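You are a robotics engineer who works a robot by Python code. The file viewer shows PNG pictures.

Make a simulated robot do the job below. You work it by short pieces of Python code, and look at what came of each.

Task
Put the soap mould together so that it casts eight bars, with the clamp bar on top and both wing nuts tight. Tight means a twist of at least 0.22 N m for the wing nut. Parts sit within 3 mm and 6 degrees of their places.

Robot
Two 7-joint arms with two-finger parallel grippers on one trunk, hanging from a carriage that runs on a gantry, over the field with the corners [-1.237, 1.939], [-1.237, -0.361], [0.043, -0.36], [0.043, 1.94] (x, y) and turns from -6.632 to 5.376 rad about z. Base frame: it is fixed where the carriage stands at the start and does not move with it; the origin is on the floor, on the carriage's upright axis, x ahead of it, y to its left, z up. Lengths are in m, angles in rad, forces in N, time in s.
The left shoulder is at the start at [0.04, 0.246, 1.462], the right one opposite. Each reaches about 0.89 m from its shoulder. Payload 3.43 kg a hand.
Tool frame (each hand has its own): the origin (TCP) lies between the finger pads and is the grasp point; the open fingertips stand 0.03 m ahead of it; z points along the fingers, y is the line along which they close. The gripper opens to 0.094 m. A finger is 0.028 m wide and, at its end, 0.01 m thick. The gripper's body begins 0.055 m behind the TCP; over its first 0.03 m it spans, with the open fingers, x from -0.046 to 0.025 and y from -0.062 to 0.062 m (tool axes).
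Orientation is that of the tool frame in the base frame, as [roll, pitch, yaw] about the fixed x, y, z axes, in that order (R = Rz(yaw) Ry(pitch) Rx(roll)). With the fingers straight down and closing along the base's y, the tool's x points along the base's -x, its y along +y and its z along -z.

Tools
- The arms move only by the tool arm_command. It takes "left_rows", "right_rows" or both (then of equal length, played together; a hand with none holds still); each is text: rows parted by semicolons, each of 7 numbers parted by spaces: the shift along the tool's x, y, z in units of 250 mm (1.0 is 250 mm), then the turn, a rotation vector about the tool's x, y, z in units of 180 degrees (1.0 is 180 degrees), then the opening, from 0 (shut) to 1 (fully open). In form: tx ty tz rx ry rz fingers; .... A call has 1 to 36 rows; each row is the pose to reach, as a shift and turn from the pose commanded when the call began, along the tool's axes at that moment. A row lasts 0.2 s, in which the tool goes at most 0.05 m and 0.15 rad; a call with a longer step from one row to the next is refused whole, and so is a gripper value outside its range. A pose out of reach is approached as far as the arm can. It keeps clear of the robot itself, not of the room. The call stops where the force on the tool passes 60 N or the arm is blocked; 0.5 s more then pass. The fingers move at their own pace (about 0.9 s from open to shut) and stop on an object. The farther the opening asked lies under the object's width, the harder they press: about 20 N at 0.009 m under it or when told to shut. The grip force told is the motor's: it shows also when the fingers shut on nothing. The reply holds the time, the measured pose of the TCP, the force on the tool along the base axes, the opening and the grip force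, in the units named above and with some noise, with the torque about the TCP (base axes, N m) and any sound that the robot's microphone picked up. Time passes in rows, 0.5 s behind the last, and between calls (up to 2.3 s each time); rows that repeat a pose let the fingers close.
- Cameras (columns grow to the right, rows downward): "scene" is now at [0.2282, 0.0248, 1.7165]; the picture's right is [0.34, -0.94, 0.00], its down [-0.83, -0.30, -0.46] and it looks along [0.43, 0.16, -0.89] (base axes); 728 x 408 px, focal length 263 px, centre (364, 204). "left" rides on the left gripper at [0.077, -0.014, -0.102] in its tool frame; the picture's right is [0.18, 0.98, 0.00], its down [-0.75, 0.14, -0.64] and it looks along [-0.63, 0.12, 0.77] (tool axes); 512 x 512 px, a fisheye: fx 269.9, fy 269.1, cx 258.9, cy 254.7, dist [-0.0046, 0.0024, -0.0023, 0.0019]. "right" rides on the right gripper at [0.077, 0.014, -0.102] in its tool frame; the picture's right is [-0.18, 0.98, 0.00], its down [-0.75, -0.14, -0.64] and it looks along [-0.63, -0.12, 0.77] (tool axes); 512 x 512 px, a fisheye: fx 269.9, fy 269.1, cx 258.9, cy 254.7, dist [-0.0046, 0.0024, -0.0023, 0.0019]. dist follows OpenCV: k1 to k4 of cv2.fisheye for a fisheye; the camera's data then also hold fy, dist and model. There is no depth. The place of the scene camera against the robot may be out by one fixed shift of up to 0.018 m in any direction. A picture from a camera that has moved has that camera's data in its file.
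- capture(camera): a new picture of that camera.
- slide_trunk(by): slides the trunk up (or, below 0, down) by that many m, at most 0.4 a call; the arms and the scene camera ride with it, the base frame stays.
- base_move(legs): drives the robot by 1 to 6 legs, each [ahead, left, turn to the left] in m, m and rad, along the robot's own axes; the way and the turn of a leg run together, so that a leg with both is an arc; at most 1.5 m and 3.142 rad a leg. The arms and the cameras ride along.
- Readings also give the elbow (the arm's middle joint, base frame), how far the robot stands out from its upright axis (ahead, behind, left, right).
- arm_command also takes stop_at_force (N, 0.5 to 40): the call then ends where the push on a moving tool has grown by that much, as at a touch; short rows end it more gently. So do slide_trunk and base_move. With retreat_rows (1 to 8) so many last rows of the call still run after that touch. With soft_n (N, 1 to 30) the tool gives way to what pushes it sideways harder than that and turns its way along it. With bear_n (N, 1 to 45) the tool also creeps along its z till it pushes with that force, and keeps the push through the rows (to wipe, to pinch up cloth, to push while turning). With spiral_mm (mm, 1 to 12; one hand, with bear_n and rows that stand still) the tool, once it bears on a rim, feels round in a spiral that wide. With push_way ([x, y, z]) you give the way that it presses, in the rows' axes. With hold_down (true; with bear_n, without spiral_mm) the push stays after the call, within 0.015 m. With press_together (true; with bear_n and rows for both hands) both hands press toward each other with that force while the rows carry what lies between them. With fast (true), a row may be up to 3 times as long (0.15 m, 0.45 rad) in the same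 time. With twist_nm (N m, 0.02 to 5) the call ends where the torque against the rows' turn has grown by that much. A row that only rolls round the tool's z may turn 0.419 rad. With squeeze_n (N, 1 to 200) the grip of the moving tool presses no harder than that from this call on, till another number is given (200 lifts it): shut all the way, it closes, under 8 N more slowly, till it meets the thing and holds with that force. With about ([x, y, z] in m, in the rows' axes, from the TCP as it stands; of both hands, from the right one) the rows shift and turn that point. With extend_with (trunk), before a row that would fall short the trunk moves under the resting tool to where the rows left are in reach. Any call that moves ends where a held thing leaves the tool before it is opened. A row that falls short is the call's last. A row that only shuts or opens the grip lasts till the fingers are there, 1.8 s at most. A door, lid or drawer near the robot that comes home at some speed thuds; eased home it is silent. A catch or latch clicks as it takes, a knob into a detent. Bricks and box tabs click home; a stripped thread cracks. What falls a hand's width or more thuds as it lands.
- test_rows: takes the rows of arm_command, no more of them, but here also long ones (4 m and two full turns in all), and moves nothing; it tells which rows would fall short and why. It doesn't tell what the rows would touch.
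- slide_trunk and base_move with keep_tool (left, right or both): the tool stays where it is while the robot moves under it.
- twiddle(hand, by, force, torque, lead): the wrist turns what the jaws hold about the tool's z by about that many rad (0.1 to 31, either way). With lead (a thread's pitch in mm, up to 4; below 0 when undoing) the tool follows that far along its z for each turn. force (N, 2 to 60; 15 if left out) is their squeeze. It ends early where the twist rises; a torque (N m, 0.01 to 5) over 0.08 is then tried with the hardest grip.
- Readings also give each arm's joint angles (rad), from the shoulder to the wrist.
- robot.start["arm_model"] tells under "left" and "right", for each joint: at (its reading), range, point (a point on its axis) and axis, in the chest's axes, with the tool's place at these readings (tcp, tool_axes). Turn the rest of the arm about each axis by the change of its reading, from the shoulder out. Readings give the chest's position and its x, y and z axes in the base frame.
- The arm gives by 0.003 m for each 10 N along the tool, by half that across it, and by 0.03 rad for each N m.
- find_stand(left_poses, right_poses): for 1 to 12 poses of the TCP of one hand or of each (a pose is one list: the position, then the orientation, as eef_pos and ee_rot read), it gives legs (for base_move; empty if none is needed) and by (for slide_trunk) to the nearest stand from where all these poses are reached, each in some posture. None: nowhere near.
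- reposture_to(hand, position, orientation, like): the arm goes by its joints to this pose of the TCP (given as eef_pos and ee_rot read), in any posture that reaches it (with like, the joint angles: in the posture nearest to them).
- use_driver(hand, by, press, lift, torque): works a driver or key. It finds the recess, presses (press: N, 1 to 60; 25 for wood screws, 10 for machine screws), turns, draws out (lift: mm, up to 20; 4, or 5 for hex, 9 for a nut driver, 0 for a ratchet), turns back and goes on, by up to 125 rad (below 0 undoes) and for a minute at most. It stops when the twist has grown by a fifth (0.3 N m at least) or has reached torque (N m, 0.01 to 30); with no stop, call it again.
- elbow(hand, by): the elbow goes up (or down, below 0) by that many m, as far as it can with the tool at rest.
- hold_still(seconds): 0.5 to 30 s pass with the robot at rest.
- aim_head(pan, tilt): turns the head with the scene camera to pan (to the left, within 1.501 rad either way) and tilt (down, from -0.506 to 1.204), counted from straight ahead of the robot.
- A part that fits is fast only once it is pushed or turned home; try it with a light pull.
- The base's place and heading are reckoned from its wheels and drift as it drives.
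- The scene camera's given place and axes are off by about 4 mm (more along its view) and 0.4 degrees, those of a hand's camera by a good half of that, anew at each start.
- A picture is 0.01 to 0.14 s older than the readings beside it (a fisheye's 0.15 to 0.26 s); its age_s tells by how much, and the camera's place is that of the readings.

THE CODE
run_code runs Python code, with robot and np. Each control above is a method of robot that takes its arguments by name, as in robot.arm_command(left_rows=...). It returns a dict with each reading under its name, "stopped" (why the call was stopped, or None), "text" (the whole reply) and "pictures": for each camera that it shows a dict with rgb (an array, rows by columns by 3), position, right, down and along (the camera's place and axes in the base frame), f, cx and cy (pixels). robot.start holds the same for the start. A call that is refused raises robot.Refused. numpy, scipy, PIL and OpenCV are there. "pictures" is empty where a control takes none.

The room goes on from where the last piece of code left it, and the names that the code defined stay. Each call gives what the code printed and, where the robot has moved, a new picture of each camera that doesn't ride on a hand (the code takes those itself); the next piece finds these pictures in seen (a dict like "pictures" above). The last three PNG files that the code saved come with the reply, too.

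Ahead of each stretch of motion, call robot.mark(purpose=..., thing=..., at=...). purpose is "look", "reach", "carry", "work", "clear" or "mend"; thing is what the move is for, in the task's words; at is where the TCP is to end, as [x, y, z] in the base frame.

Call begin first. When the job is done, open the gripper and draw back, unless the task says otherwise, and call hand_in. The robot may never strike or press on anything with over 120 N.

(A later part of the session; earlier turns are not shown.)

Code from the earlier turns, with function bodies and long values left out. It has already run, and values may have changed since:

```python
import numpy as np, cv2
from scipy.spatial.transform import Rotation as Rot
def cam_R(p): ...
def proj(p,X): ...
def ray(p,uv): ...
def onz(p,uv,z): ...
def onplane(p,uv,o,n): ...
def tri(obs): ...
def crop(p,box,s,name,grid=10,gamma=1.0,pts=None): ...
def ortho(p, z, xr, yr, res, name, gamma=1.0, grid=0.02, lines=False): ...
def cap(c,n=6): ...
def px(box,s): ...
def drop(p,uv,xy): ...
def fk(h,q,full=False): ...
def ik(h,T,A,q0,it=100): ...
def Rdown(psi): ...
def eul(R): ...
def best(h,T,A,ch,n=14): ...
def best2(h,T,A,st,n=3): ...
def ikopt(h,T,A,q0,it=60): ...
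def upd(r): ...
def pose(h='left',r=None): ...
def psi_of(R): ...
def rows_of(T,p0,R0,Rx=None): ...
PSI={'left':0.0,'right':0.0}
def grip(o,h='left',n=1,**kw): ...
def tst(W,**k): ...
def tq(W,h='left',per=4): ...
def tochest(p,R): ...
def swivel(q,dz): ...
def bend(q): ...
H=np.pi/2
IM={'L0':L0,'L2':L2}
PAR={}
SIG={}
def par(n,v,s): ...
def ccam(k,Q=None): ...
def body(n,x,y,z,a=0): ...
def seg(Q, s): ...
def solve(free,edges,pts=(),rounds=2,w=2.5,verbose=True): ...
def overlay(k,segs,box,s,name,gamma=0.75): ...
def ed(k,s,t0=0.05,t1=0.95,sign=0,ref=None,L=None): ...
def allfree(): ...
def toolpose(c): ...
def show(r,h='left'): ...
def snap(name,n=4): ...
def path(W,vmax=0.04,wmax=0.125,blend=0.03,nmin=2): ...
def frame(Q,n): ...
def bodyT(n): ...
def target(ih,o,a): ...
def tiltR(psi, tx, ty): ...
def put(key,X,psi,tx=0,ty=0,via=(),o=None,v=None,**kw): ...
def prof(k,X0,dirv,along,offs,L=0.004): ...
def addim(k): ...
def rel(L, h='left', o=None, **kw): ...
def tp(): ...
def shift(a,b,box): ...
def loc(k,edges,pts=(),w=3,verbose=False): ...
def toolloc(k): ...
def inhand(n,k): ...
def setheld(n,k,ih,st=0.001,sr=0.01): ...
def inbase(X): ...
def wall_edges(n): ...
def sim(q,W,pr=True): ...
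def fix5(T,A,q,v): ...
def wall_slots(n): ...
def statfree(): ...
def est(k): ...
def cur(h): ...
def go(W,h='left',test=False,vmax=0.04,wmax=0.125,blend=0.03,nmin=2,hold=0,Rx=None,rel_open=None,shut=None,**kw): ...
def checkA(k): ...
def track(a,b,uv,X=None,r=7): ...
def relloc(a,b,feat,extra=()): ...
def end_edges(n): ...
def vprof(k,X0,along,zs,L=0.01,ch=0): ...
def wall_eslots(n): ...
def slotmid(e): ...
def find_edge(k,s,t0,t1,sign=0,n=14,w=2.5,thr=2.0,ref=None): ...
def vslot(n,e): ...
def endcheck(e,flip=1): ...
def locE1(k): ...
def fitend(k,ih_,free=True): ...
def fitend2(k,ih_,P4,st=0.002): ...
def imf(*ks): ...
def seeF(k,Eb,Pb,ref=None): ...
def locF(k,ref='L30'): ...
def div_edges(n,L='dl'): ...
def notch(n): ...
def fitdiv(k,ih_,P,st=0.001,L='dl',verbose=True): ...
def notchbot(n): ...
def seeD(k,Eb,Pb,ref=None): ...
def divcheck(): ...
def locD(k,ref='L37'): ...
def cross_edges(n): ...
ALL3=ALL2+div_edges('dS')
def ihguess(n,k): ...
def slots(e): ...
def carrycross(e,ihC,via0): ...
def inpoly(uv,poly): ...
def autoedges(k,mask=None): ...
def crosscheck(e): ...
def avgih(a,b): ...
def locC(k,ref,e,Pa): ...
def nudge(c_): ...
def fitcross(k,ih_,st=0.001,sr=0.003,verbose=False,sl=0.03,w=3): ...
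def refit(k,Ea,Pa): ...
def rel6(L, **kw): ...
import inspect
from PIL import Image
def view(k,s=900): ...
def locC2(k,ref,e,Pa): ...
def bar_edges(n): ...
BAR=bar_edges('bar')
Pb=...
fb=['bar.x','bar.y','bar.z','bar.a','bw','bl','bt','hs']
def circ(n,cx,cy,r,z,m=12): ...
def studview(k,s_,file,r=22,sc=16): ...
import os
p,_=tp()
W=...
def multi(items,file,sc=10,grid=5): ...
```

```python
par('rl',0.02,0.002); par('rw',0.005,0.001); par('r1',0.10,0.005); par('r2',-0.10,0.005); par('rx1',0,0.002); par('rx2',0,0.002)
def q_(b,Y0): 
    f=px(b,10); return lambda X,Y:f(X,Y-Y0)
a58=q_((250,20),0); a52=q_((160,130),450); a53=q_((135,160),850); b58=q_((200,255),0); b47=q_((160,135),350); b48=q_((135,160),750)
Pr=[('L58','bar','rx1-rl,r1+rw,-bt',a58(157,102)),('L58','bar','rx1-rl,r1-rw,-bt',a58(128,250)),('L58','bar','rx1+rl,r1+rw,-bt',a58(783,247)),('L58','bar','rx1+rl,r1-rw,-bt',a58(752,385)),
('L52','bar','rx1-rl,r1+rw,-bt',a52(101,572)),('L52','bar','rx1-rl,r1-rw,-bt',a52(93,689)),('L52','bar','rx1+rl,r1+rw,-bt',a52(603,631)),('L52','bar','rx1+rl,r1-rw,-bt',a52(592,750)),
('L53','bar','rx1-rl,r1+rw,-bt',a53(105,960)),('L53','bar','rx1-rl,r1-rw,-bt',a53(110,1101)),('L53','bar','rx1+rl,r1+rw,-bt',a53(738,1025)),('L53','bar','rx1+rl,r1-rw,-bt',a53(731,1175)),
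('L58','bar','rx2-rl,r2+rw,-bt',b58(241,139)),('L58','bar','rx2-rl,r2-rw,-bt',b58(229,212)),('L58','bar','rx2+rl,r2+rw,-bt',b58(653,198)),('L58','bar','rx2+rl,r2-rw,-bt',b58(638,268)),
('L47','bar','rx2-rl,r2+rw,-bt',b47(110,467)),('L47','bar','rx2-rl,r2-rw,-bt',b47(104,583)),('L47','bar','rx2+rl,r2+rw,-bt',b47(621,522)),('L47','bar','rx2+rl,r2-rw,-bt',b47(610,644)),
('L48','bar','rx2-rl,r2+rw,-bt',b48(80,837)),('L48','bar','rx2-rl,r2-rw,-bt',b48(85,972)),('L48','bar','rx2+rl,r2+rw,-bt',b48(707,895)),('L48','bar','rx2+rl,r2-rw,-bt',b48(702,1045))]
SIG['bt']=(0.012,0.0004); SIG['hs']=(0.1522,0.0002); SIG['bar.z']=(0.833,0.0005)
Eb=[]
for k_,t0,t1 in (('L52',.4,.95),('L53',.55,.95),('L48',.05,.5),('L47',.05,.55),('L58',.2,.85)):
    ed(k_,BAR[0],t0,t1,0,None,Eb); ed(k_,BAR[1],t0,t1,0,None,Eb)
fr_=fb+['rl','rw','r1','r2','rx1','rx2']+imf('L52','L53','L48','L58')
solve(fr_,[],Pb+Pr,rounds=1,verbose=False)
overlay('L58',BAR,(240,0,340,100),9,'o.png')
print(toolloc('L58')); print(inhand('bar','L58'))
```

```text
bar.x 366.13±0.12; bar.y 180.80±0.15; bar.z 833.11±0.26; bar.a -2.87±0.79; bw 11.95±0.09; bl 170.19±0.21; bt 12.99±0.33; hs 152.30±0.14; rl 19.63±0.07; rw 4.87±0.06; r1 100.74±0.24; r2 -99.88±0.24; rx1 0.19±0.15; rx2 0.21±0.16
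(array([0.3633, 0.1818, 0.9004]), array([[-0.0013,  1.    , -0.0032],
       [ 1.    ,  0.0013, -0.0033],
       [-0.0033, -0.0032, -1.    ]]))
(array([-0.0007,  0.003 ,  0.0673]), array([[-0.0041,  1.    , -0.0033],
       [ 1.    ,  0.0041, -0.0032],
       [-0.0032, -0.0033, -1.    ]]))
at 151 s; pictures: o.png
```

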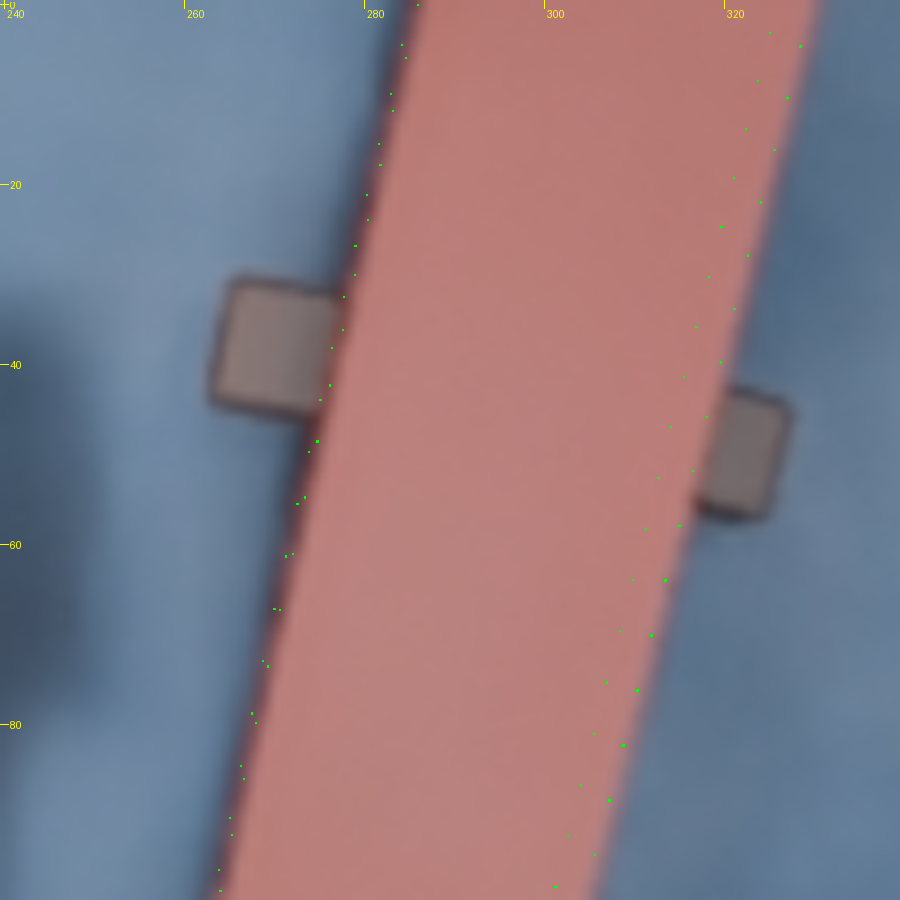

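```python
SIG['bt']=(0.013,0.003)
solve(fr_,[],Pb+Pr,rounds=1,verbose=False)
Eb=[]
ed('L58',BAR[0],.25,.85,-1,(1,0,0),Eb); ed('L16',BAR[5],.45,.7,0,None,Eb); ed('L48',BAR[4],.05,.15,0,None,Eb); ed('L53',BAR[4],.85,.98,0,None,Eb); ed('L14',BAR[4],.02,.15,0,None,Eb)
solve(fr_,Eb[1:],Pb+Pr,rounds=2,verbose=False,w=2)
print(toolloc('L58')); print(inhand('bar','L58'))
```

```text
bar.x 366.17±0.12; bar.y 180.94±0.15; bar.z 833.27±0.27; bar.a -2.60±0.79; bw 11.86±0.09; bl 170.16±0.21; bt 14.85±0.55; hs 152.28±0.14; rl 19.77±0.08; rw 4.91±0.06; r1 100.17±0.28; r2 -100.77±0.32; rx1 -0.19±0.18; rx2 -0.20±0.19
bar.x 366.23±0.09; bar.y 180.92±0.15; bar.z 833.35±0.25; bar.a -2.63±0.76; bw 11.81±0.09; bl 170.10±0.20; bt 14.15±0.35; hs 152.25±0.14; rl 19.71±0.07; rw 4.89±0.06; r1 100.39±0.25; r2 -100.41±0.24; rx1 -0.06±0.15; rx2 -0.05±0.14
(array([0.3631, 0.1815, 0.8998]), array([[-0.0014,  1.    , -0.0034],
       [ 1.    ,  0.0014, -0.0031],
       [-0.0031, -0.0034, -1.    ]]))
(array([-0.0004,  0.0033,  0.0664]), array([[-0.004 ,  1.    , -0.0031],
       [ 1.    ,  0.004 , -0.0034],
       [-0.0034, -0.0031, -1.    ]]))
at 151 s; pictures: none, as the robot has not moved
```

```python
est('L58')
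r=go([(0.3658,0.1809,0.880,-H-0.002,0.45,0.015),(0.3660,0.1809,0.851,-H-0.002,0.45,0.015)],shut=0,blend=0.01)
snap('L59'); view('L59')
overlay('L59',BAR,(200,0,380,310),4,'o.png')
```

```text
t 152.9 stop None | p [0.3666 0.1789 0.8496] psi -89.91 tilt [ 0.15 -0.2 ] F [-0.5, 0.2, -0.2] T [-0.01, 0.0, -0.03] w 0.0234 gf 20.1 q [-0.39  0.13  0.28  1.54 -0.56 -1.13 -1.02]
L59 [0.3661 0.1789 0.8494]
at 153 s; pictures: scene, L59_v.png, o.png
```

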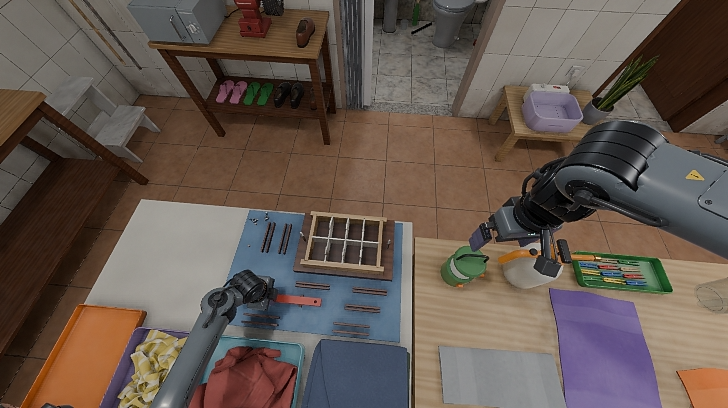

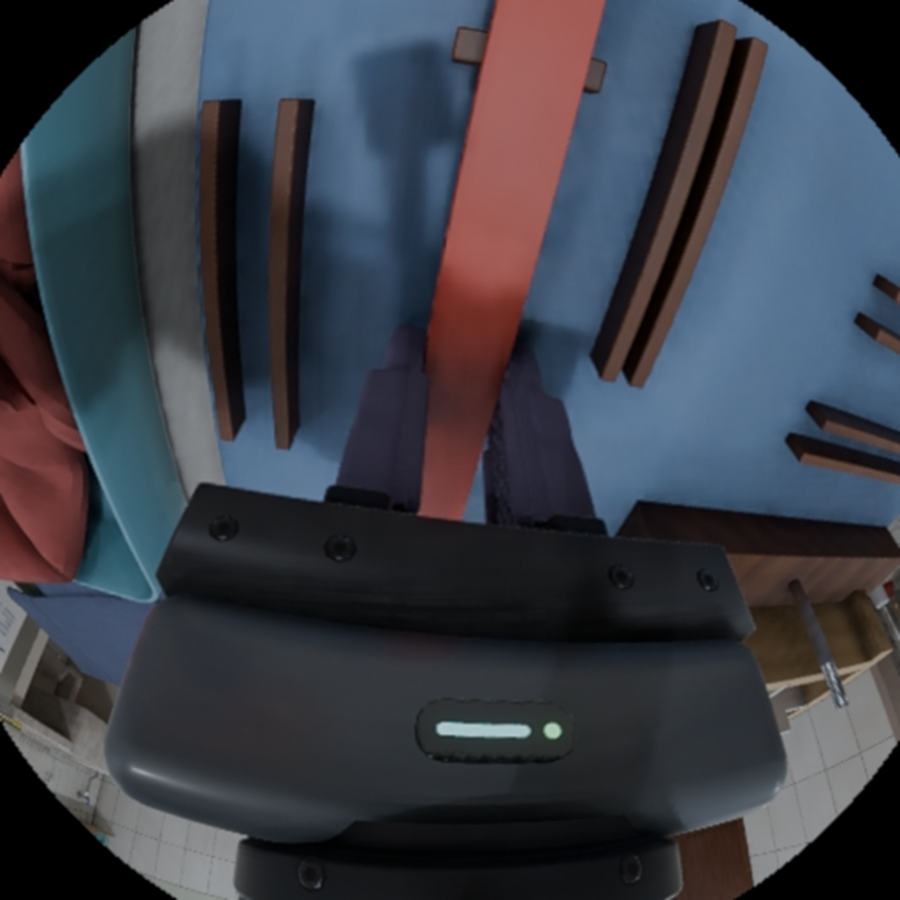

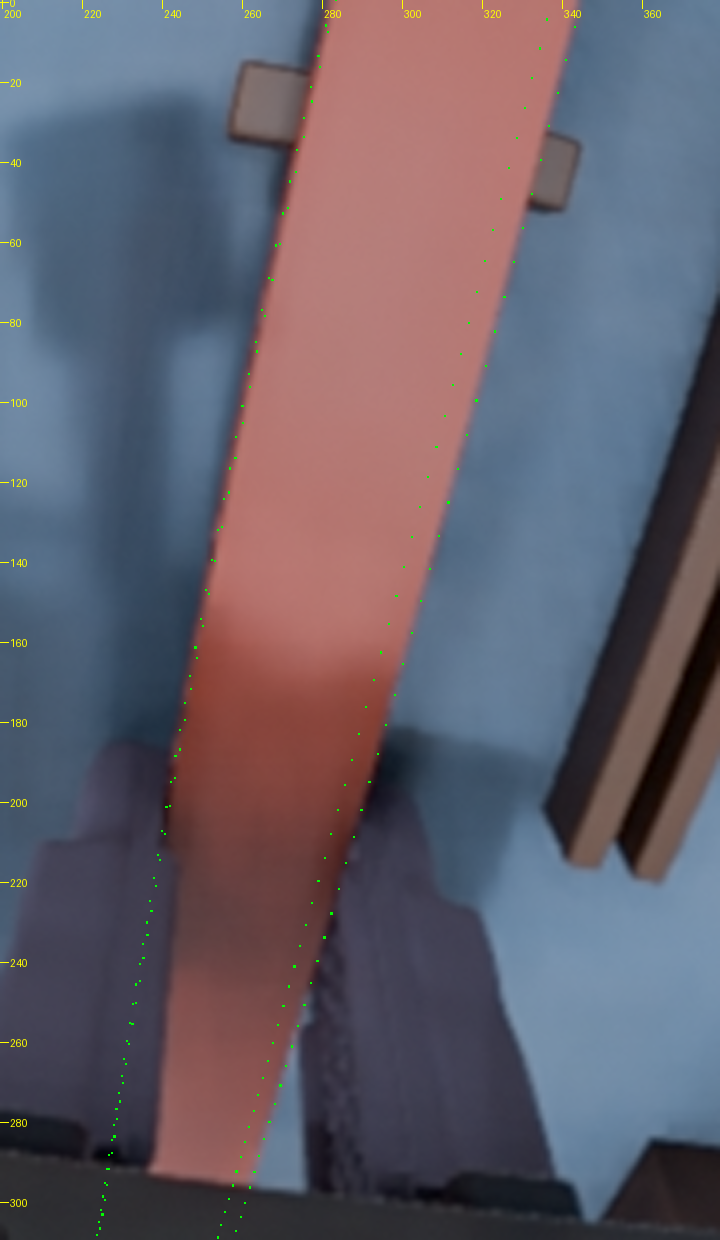

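```python
multi([('L59',(250,5,350,60)),('L59',(320,190,420,235)),('L58',(310,160,410,200))],'o1.png')
multi([('L59',(105,45,205,70)),('L58',(140,45,240,70)),('L59',(105,230,205,265)),('L58',(140,195,240,225))],'o2.png')
```

```text
at 153 s; pictures: o1.png, o2.png
```

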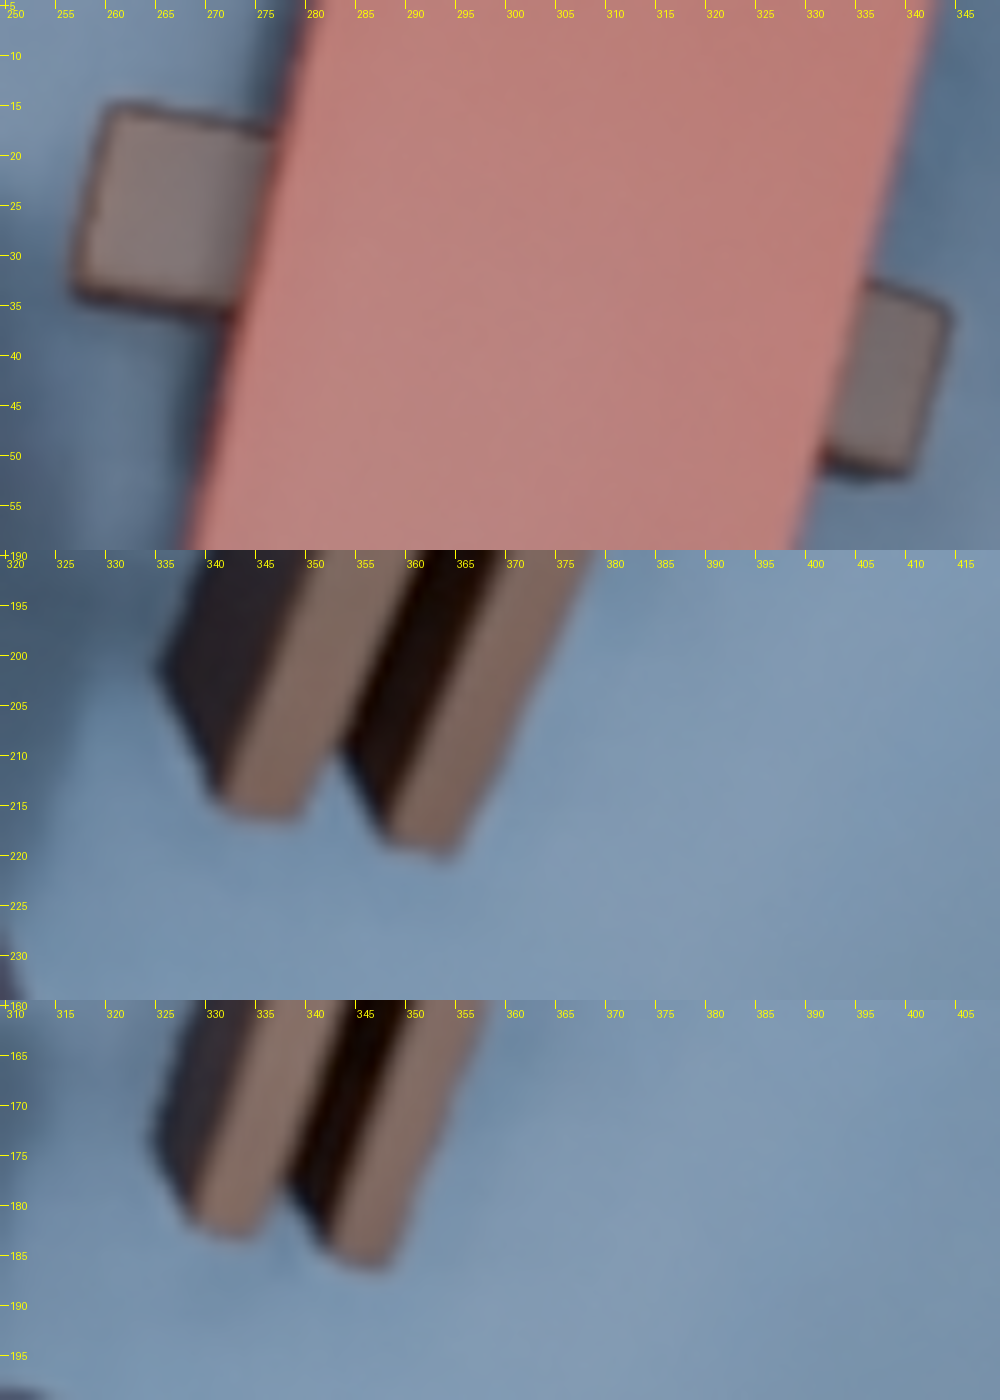

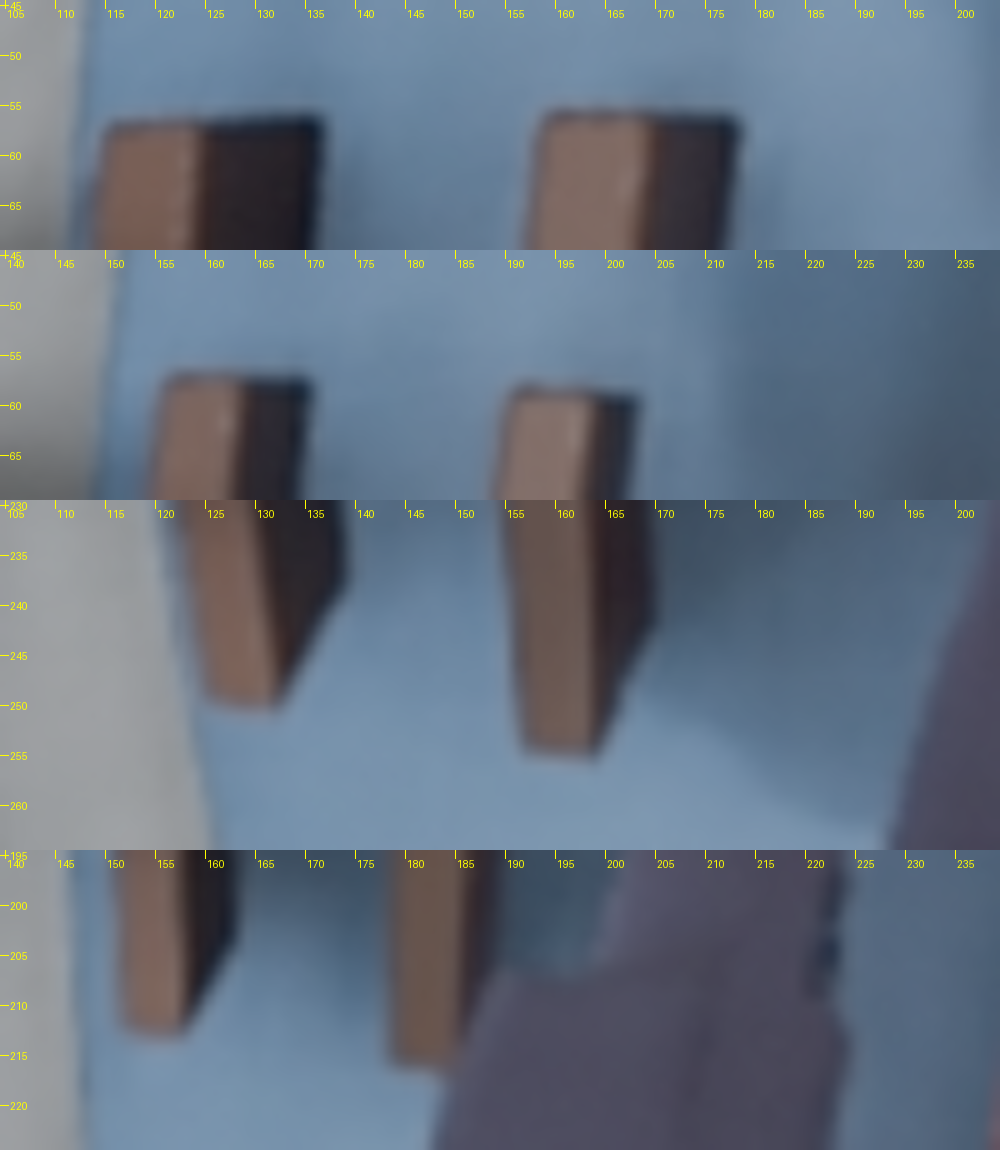

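```python
a59=q_((250,5),0); c59=q_((320,190),550); c58=q_((310,160),1000)
d59=q_((105,45),0); d58=q_((140,45),250); e59=q_((105,230),500); e58=q_((140,195),850)
par('rz',0.824,0.003); par('mz',0.809,0.0005)
pairs=[(c59(157,668),c58(148,1140),'mz'),(c59(217,815),c58(190,1233),'rz'),(c59(299,829),c58(253,1247),'rz'),(c59(384,848),c58(324,1260),'rz'),(c59(455,866),c58(390,1277),'rz'),
(d59(103,122),d58(165,373),'rz'),(d59(204,117),d58(243,373),'rz'),(d59(326,113),d58(316,378),'mz'),(d59(541,110),d58(507,384),'rz'),(d59(742,116),d58(641,394),'mz'),
(e59(207,705),e58(120,1034),'rz'),(e59(281,712),e58(186,1041),'rz'),(e59(350,587),e58(239,945),'mz'),(e59(522,755),e58(389,1071),'rz')]
Pq=[]; fq=[]
for i,(u59,u58,z) in enumerate(pairs):
    X=onz(ccam('L58'),u58,PAR[z]); par('px%d'%i,X[0],0.01); par('py%d'%i,X[1],0.01); fq+=['px%d'%i,'py%d'%i]
    Pq+=[('L58','W','px%d,py%d,%s'%(i,i,z),u58),('L59','W','px%d,py%d,%s'%(i,i,z),u59)]
Pq+=[('L59','bar','rx1-rl,r1+rw,-bt',a59(107,97)),('L59','bar','rx1-rl,r1-rw,-bt',a59(73,293)),('L59','bar','rx1+rl,r1+rw,-bt',a59(956,312)),('L59','bar','rx1+rl,r1-rw,-bt',a59(912,473))]
solve(imf('L59')+fq+['rz'],[],Pq,rounds=1,verbose=True)
print(toolloc('L59')); ihB0=inhand('bar','L59'); print(ihB0[0],np.degrees(Rot.from_matrix(ihB0[1]).as_euler('xyz')))
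```

```text
('L58', 'W', 'px0,py0,mz') [-0.12 -0.39]
('L59', 'W', 'px0,py0,mz') [0.1  0.33]
('L58', 'W', 'px1,py1,rz') [-0.05 -0.03]
('L59', 'W', 'px1,py1,rz') [0.04 0.03]
('L58', 'W', 'px2,py2,rz') [ 0.19 -0.1 ]
('L59', 'W', 'px2,py2,rz') [-0.15  0.07]
('L58', 'W', 'px3,py3,rz') [0.14 0.17]
('L59', 'W', 'px3,py3,rz') [-0.12 -0.16]
('L58', 'W', 'px4,py4,rz') [-0.25  0.17]
('L59', 'W', 'px4,py4,rz') [ 0.21 -0.13]
('L58', 'W', 'px5,py5,rz') [-0.11 -0.02]
('L59', 'W', 'px5,py5,rz') [0.09 0.01]
('L58', 'W', 'px6,py6,rz') [0.11 0.08]
('L59', 'W', 'px6,py6,rz') [-0.09 -0.06]
('L58', 'W', 'px7,py7,mz') [-0.   -0.16]
('L59', 'W', 'px7,py7,mz') [0.01 0.12]
('L58', 'W', 'px8,py8,rz') [0.11 0.05]
('L59', 'W', 'px8,py8,rz') [-0.08 -0.03]
('L58', 'W', 'px9,py9,mz') [0.12 0.02]
('L59', 'W', 'px9,py9,mz') [-0.09 -0.01]
('L58', 'W', 'px10,py10,rz') [ 0.03 -0.04]
('L59', 'W', 'px10,py10,rz') [-0.03  0.04]
('L58', 'W', 'px11,py11,rz') [-0.07 -0.2 ]
('L59', 'W', 'px11,py11,rz') [0.06 0.17]
('L58', 'W', 'px12,py12,mz') [-0.11  0.33]
('L59', 'W', 'px12,py12,mz') [ 0.1 -0.3]
('L58', 'W', 'px13,py13,rz') [ 0.05 -0.  ]
('L59', 'W', 'px13,py13,rz') [-0.04  0.  ]
('L59', 'bar', 'rx1-rl,r1+rw,-bt') [ 0.35 -0.1 ]
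('L59', 'bar', 'rx1-rl,r1-rw,-bt') [-0.33 -0.87]
('L59', 'bar', 'rx1+rl,r1+rw,-bt') [ 0.18 -0.62]
('L59', 'bar', 'rx1+rl,r1-rw,-bt') [-0.19  1.26]
px0 411.66±0.22; py0 191.68±0.24; px1 412.66±0.48; py1 189.95±0.52; px2 417.90±0.52; py2 190.09±0.52; px3 423.68±0.56; py3 190.18±0.52; px4 428.96±0.59; py4 190.03±0.53; px5 280.97±0.51; py5 261.31±0.18; px6 286.49±0.47; py6 261.29±0.18; px7 286.95±0.20; py7 261.17±0.19; px8 304.07±0.36; py8 261.23±0.17; px9 309.93±0.18; py9 261.17±0.18; px10 280.56±0.53; py10 139.20±0.87; px11 286.33±0.49; py11 139.50±0.86; px12 286.66±0.26; py12 140.15±0.31; px13 303.91±0.38; py13 139.05±0.87; rz 822.81±1.14
(array([0.366 , 0.1806, 0.8506]), array([[-0.0005,  1.    ,  0.0028],
       [ 1.    ,  0.0005, -0.003 ],
       [-0.003 ,  0.0028, -1.    ]]))
[0.0004 0.0002 0.0172] [-179.8262   -0.1616   90.1807]
at 153 s; pictures: none, as the robot has not moved
```

```python
HB=bar_edges('h')
def fitbar(k,ih_,verbose=False,pitch=0.0005,w=2.5):
    setheld('h',k,ih_,st=0.001,sr=0.005)
    for a,s_ in (('y',1e-5),('z',0.0001),('rx',pitch),('ry',0.0005)): SIG['h.'+a]=(PAR['h.'+a],s_)
    Eh=[]
    for t0,t1 in ((.33,.44),(.56,.68),(.68,.8)): 
        ed(k,HB[0],t0,t1,0,None,Eh)
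    for t0,t1 in ((.56,.68),(.68,.8)): ed(k,HB[1],t0,t1,0,None,Eh)
    solve(['h.x','h.z','h.rx','h.a'],Eh,[],rounds=3,w=w,verbose=verbose)
    o=inhand('h',k); print(o[0],np.degrees(Rot.from_matrix(o[1]).as_euler('xyz'))); return o
ihB=fitbar('L59',ihB0,verbose=True)
overlay('L59',HB[:2],(230,0,350,300),5,'o.png')
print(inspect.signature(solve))
for n_ in ('meas','edgepts','measure','findedge'):
    if n_ in globals(): print(n_)
```

```text
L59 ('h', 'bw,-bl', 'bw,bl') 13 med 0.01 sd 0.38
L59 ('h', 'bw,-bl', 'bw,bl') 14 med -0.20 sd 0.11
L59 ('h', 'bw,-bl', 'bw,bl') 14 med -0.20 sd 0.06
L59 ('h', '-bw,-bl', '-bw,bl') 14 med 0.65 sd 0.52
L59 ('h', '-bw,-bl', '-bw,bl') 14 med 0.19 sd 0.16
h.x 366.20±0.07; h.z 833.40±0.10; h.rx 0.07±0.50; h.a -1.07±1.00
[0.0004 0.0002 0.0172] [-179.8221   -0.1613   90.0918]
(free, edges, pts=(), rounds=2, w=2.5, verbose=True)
at 153 s; pictures: o.png
```

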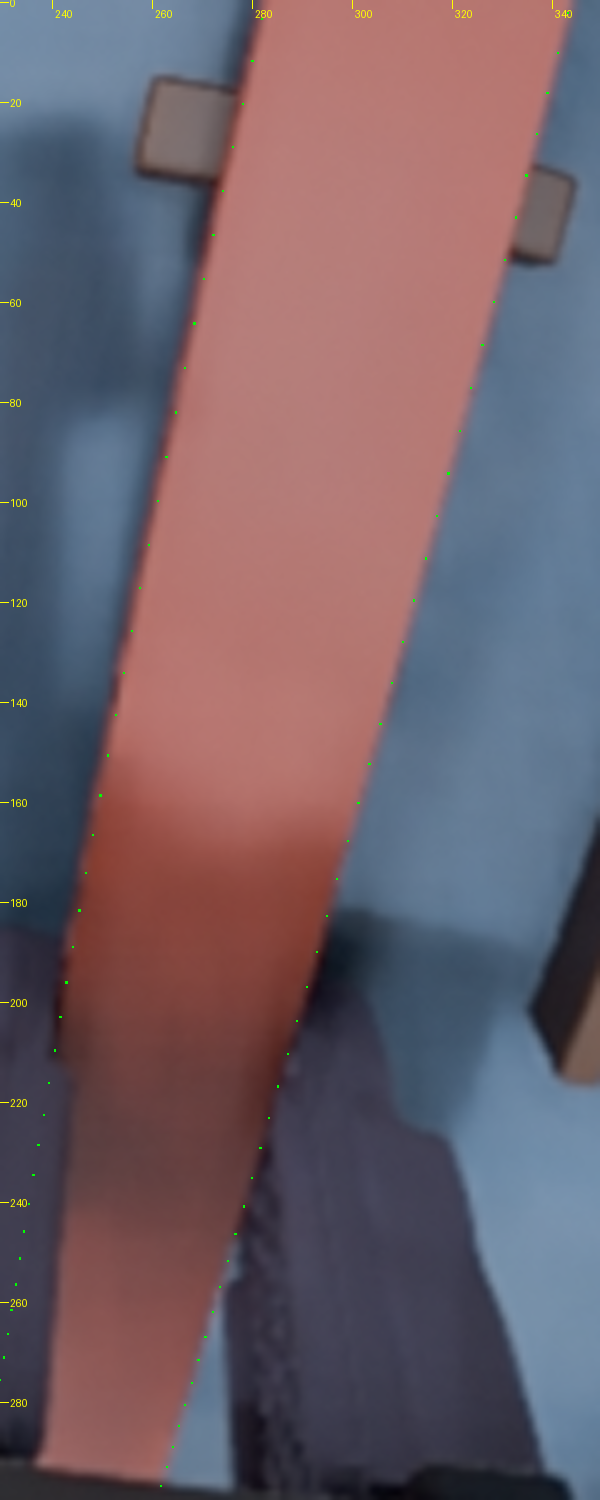

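```python
keyB=ihB[0]+ihB[1]@np.array([0,0,-PAR['bt']])
Rt=Rot.from_euler('z',PAR['base.a']).as_matrix()@ihB[1].T; psiB=psi_of(Rt); print(np.degrees(psiB),np.degrees(Rt[:2,2]),keyB)
Rchk=tiltR(psiB,0.002,0.0); print(Rchk[:2,2], tiltR(psiB,0,0.002)[:2,2])
XB=frame(PAR,'base')(0,0,PAR['sh']+0.004)
p,_=tp()
AB=dict(key=keyB,X=XB,psi=psiB,via=[(p[0],p[1],0.875,PSI['left'],0,0.012),(0.385,0.16,0.935,-H,0,0.035),(0.44,0.095,0.968,-H,0,0.035),(0.568,-0.044,0.970,psiB,0,0.035),(XB[0],XB[1],0.962,psiB,0,0.012)],v=0.008,blend=0.02,hold=2)
T=put(**AB,test=True); print(np.round(T[:,:3],3))
```

```text
-89.93400389032742 [ 0.1613 -0.178 ] [0.0004 0.0001 0.0313]
[0. 0.] [0. 0.]
18 rows: every row is in reach
[[ 0.367  0.179  0.853]
 [ 0.367  0.179  0.864]
 [ 0.368  0.177  0.879]
 [ 0.376  0.169  0.907]
 [ 0.388  0.156  0.935]
 [ 0.407  0.134  0.948]
 [ 0.427  0.11   0.96 ]
 [ 0.449  0.086  0.968]
 [ 0.471  0.061  0.968]
 [ 0.494  0.036  0.969]
 [ 0.517  0.012  0.969]
 [ 0.54  -0.013  0.97 ]
 [ 0.562 -0.037  0.97 ]
 [ 0.572 -0.048  0.964]
 [ 0.573 -0.05   0.957]
 [ 0.573 -0.05   0.954]
 [ 0.573 -0.05   0.954]
 [ 0.573 -0.05   0.954]]
at 153 s; pictures: scene
```

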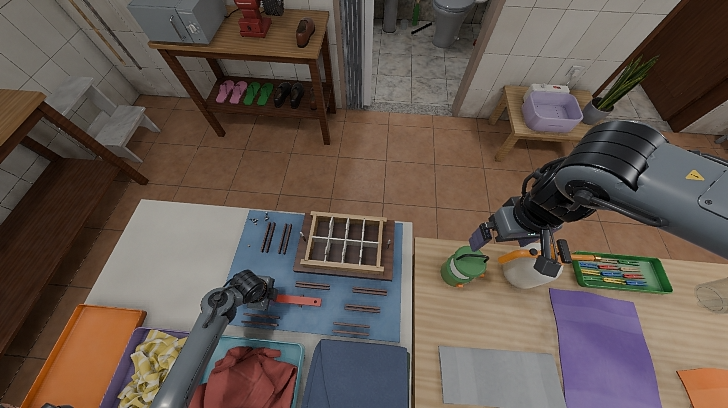

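```python
robot.mark(purpose='carry',thing='clamp bar',at=[0.573,-0.05,0.920])
est('L59')
AB['X']=frame(PAR,'base')(0,0,PAR['sh']+0.006); AB['via'][-1]=(XB[0],XB[1],0.964,psiB,0,0.012); AB['via'][0]=(0.3661,0.1806,0.875,PSI['left'],0,0.012)
r=put(**AB)
snap('L60'); view('L60')
setheld('h','L60',ihB)
overlay('L60',ALL3+HB[:2],(60,0,480,320),2.5,'o.png')
```

```text
t 156.6 stop None | p [ 0.574  -0.0528  0.9557] psi -90.18 tilt [-0.14  0.06] F [-0.8, 0.2, -0.8] T [0.0, -0.01, 0.02] w 0.0233 gf 19.8 q [ 0.28  0.02 -0.09  1.22 -0.53 -1.48 -0.71]
   key at [ 0.5741 -0.0523  0.9244] err mm [ 1.1  -2.69 -0.25] dpsi -0.25
L60 [ 0.5739 -0.0527  0.9563]
at 157 s; pictures: scene, L60_v.png, o.png
```

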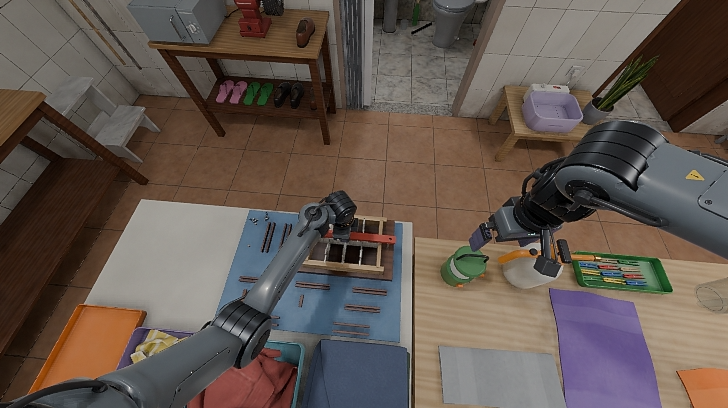

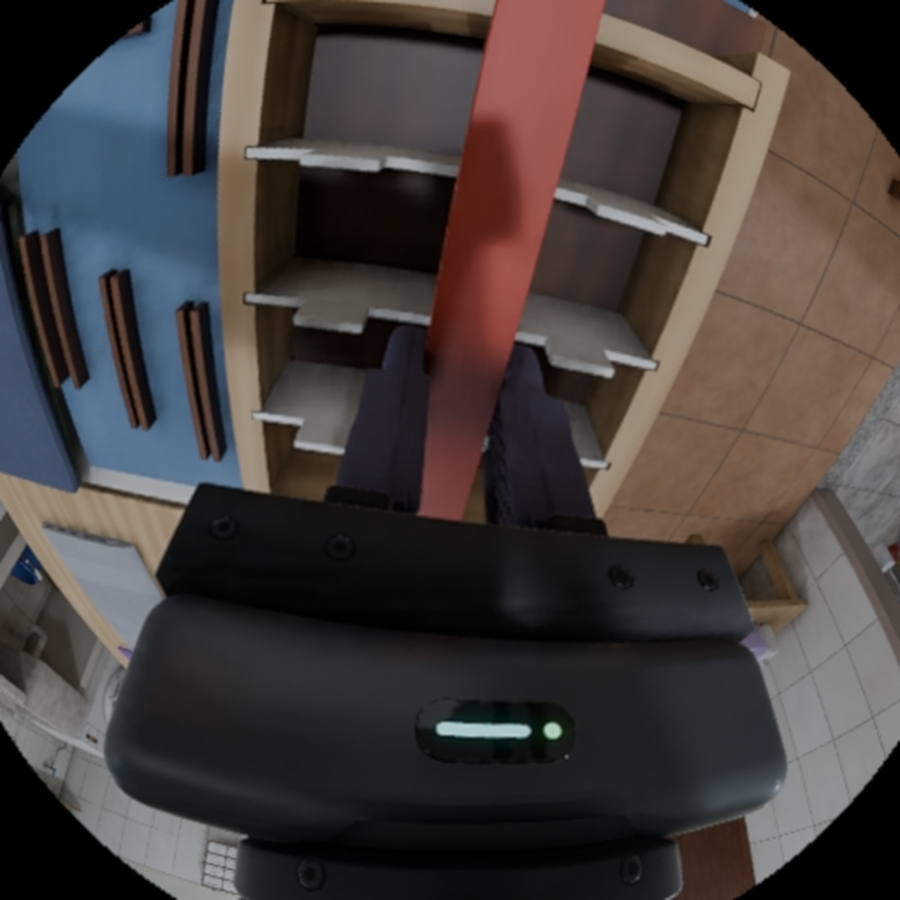

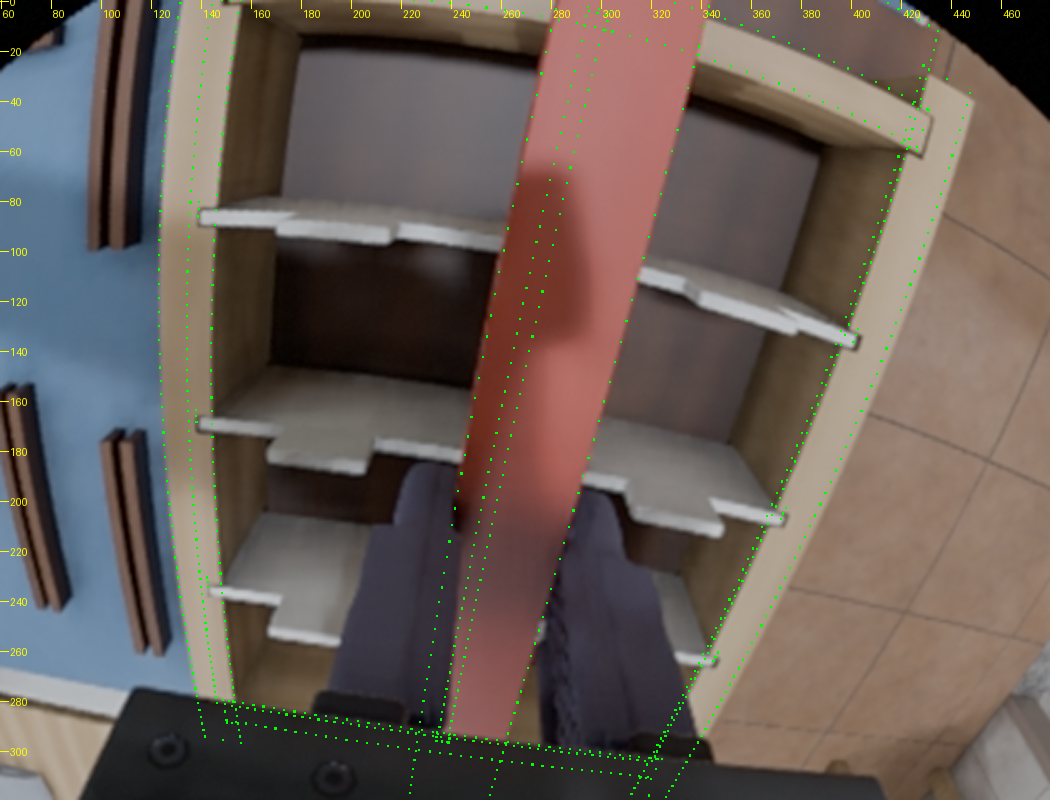

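```python
def mouldedges(k,mask):
    c=ccam(k); out=[]; S=[]
    for n in ('wN','wF'):
        S+=[((n,'wt,-wl','wt,wl'),(1,0),[(-.130,-.114),(-.066,-.053),(-.007,.007),(.053,.066),(.114,.130)],'wl'),((n,'-wt,-wl','-wt,wl'),(-1,0),[],'wl'),((n,'-wt,wl','wt,wl'),(0,1),[],'wt'),((n,'-wt,-wl','wt,-wl'),(0,-1),[],'wt')]
    for n in ('eL','eR'): S+=[((n,'-el,et','el,et'),(0,1),[(-.09,-.079),(.079,.09)],'el'),((n,'-el,-et','el,-et'),(0,-1),[(-.09,-.079),(-.006,.006),(.079,.09)],'el')]
    for s_,o,gaps,L in S:
        f=frame(PAR,s_[0]); ref=tuple(f(*o)-f(0,0)); A_,B_=seg(PAR,s_); ts=np.linspace(.03,.97,95) if L!='wt' else np.linspace(.2,.8,9); ok=[]
        for t in ts:
            X=A_+(B_-A_)*t; uv=proj(c,X); sdist=(2*t-1)*PAR[L]
            ok.append(4<uv[0]<507 and 4<uv[1]<507 and np.hypot(uv[0]-256,uv[1]-256)<288 and not any(inpoly(uv,m) for m in mask) and not any(a<sdist<b for a,b in gaps))
        i=0
        while i<len(ts):
            if ok[i]:
                j=i
                while j+1<len(ts) and ok[j+1]: j+=1
                if j-i>=4: out.append((k,s_,ts[i],ts[j],-1,ref))
                i=j+1
            else: i+=1
    return out
MB=[np.array([(272,0),(350,0),(302,190),(312,195),(325,225),(345,292),(420,305),(512,400),(512,512),(0,512),(0,330),(110,272),(182,272),(205,205),(220,180),(236,180)],float)]
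k='L60'; Ea=mouldedges(k,MB); loc(k,Ea,[],w=3.5,verbose=True)
SL=[]
for n in ('wN','wF'):
    for e_ in ('sp','0','-sp'):
        SL+=[(n,'wt-sd,%s-0.0025'%e_,'wt-sd,%s+0.0025'%e_),(n,'wt,%s-0.0025'%e_,'wt-sd,%s-0.0025'%e_),(n,'wt,%s+0.0025'%e_,'wt-sd,%s+0.0025'%e_)]
def multio(items,segs,file,sc=14,cols=3):
    ims=[]
    for k_,b in items:
        overlay(k_,segs,b,sc,'t.png'); ims.append(np.array(Image.open('t.png').convert('RGB')))
    os.remove('t.png')
    Image.fromarray(np.vstack([np.hstack(ims[i:i+cols]) for i in range(0,len(ims),cols)])).save(file)
its=[]; SP=[]
for n in ('wN','wF'):
    for e_ in (1,0,-1):
        uv=proj(ccam(k),frame(PAR,n)(PAR['wt']-PAR['sd'],e_*PAR['sp'])); b=(int(uv[0])-12,int(uv[1])-12,int(uv[0])+12,int(uv[1])+12); its.append((k,b)); print(n,e_,uv,b)
multio(its,SL,'o.png',sc=18)
```

```text
L60 ('wN', 'wt,-wl', 'wt,wl') 14 med -0.04 sd 0.12
L60 ('wN', 'wt,-wl', 'wt,wl') 14 med 0.11 sd 0.15
L60 ('wN', 'wt,-wl', 'wt,wl') 14 med 0.16 sd 0.06
L60 ('wN', 'wt,-wl', 'wt,wl') 14 med -0.09 sd 0.08
L60 ('wN', '-wt,-wl', '-wt,wl') 14 med 0.09 sd 0.11
L60 ('wF', 'wt,-wl', 'wt,wl') 14 med 0.10 sd 0.05
L60 ('wF', 'wt,-wl', 'wt,wl') 14 med 0.10 sd 0.08
L60 ('wF', 'wt,-wl', 'wt,wl') 14 med -0.00 sd 0.07
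L60 ('wF', '-wt,-wl', '-wt,wl') 14 med 0.00 sd 0.06
L60 ('eL', '-el,et', 'el,et') 14 med 0.17 sd 0.08
L60 ('eL', '-el,-et', 'el,-et') 14 med 0.03 sd 0.06

wN 1 [139.1883  86.0456] (127, 74, 151, 98)
wN 0 [138.3401 169.2153] (126, 157, 150, 181)
wN -1 [142.9931 235.5648] (130, 223, 154, 247)
wF 1 [346.2013 265.5462] (334, 253, 358, 277)
wF 0 [373.6144 208.6157] (361, 196, 385, 220)
wF -1 [403.1615 137.3601] (391, 125, 415, 149)
at 157 s; pictures: o.png
```

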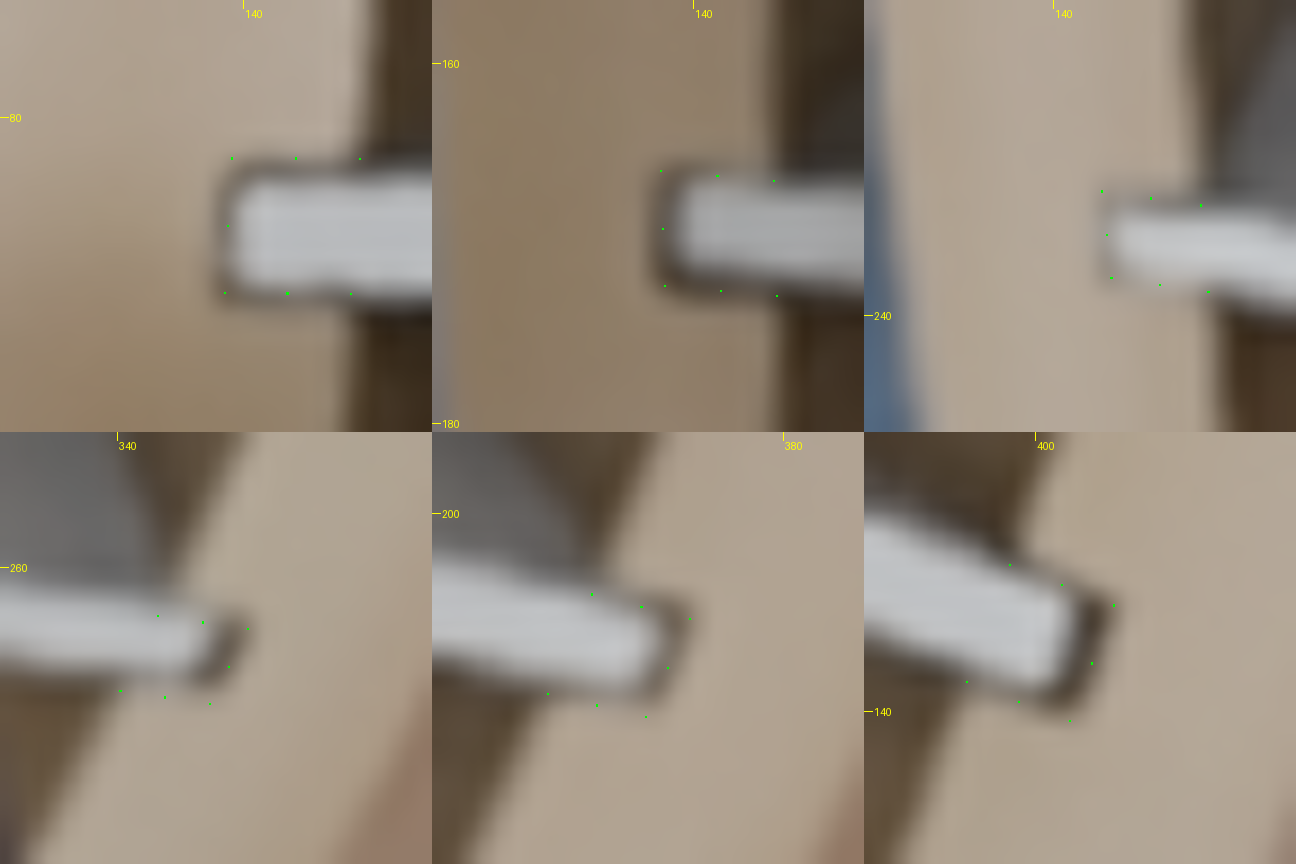

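```python
print([round(PAR['L60_r%d'%i],4) for i in range(3)],[round(PAR['L60_t%d'%i],4) for i in range(3)])
def barcheck():
    f=frame(PAR,'h'); b=frame(PAR,'base')
    L_=(f(0,PAR['hs'],-PAR['bt'])-b(0,PAR['sy'],PAR['sh']))*1e3; R_=(f(0,-PAR['hs'],-PAR['bt'])-b(0,-PAR['sy'],PAR['sh']))*1e3
    print('left',np.round(L_,2),'right',np.round(R_,2),'mean',np.round((L_+R_)/2,2),'yaw err %.2f'%np.degrees((R_[0]-L_[0])/304.4),'pitch %.2f roll %.2f'%(np.degrees((L_[2]-R_[2])/304.4),np.degrees(bodyT('h')[1][0,2])))
setheld('h',k,ihB); barcheck()
ihB2=fitbar(k,ihB,verbose=True,pitch=0.01); barcheck()
# L57: walls against base
E57=autoedges('L57'); ed('L57','near',.3,.95,0,None,E57)
print({n:[round(PAR[n+'.'+a],4) for a in 'xya'] for n in ('wN','wF','eL','eR','dS')})
SAVE=dict(PAR)
for n in ('wF','wN','eL','eR','dS'):
    for a,s_ in (('x',0.0004),('y',0.0004),('a',0.003)): SIG[n+'.'+a]=(PAR[n+'.'+a],s_)
solve(imf('L57')+[n+'.'+a for n in ('wN','eL','dS') for a in 'xya'],E57,[],rounds=3,w=3,verbose=True)
Image.fromarray(np.clip(cap('right',4)['rgb'],0,255).astype(np.uint8)).resize((1024,1024),Image.LANCZOS).save('r.png')
```

```text
[0.0018, 0.001, 0.0014] [-0.0008, 0.0016, -0.0017]
left [ 0.42 -0.74  5.21] right [-0.28 -0.87  3.74] mean [ 0.07 -0.8   4.47] yaw err -0.13 pitch 0.28 roll 0.35
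L60 ('h', 'bw,-bl', 'bw,bl') 14 med -0.00 sd 0.44
L60 ('h', 'bw,-bl', 'bw,bl') 14 med -0.11 sd 0.15
L60 ('h', 'bw,-bl', 'bw,bl') 14 med -0.01 sd 0.12
L60 ('h', '-bw,-bl', '-bw,bl') 14 med 1.30 sd 0.58
L60 ('h', '-bw,-bl', '-bw,bl') 14 med 0.30 sd 0.73
h.x 573.06±0.07; h.z 937.31±0.10; h.rx 15.01±6.15; h.a -1.97±1.53
[0.0004 0.0001 0.0171] [-179.2402   -0.1614   90.0493]
left [ 0.23 -0.61  6.78] right [-0.26 -0.71  2.22] mean [-0.02 -0.66  4.5 ] yaw err -0.09 pitch 0.86 roll 0.35
{'wN': [0.4825, -0.0492, 0.001], 'wF': [0.6634, -0.0497, 3.1431], 'eL': [0.5732, 0.0731, 0.0016], 'eR': [0.5724, -0.1711, 3.138], 'dS': [0.5727, -0.0494, -0.0033]}
L57 ('wN', 'wt,-wl', 'wt,wl') 14 med -0.01 sd 0.04
L57 ('wN', 'wt,-wl', 'wt,wl') 14 med 0.09 sd 0.09
L57 ('wN', 'wt,-wl', 'wt,wl') 14 med -0.16 sd 0.12
L57 ('wN', 'wt,-wl', 'wt,wl') 14 med -0.01 sd 0.30
L57 ('wN', '-wt,-wl', '-wt,wl') 9 med -0.69 sd 0.66
L57 ('wN', '-wt,wl', 'wt,wl') 14 med 0.00 sd 0.03
L57 ('eL', '-el,et', 'el,et') 14 med 0.01 sd 0.09
L57 ('eL', '-el,-et', 'el,-et') 14 med 0.04 sd 0.11
L57 ('eR', '-el,et', 'el,et') 14 med -0.20 sd 0.08
L57 ('eR', '-el,-et', 'el,-et') 14 med -0.10 sd 0.04
L57 ('dS', 'dt,-dl', 'dt,dl') 14 med -0.20 sd 0.07
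L57 ('dS', 'dt,-dl', 'dt,dl') 14 med -0.10 sd 0.10
L57 ('dS', 'dt,-dl', 'dt,dl') 14 med -0.10 sd 0.15
L57 ('dS', 'dt,-dl', 'dt,dl') 14 med -0.15 sd 0.09
L57 ('dS', '-dt,-dl', '-dt,dl') 14 med -0.10 sd 0.05
L57 ('dS', '-dt,-dl', '-dt,dl') 14 med -0.10 sd 0.11
L57 ('dS', '-dt,-dl', '-dt,dl') 14 med -0.15 sd 0.14
L57 ('dS', '-dt,-dl', '-dt,dl') 14 med -0.10 sd 0.09
L57 ('base', '-ax,-ay', '-ax,ay') 14 med -0.09 sd 0.19
wN.x 482.53±0.14; wN.y -49.28±0.28; wN.a 0.51±1.10; eL.x 573.23±0.40; eL.y 73.20±0.27; eL.a 0.28±2.32; dS.x 572.62±0.19; dS.y -49.37±0.40; dS.a -3.87±1.56
at 157 s; pictures: r.png
```

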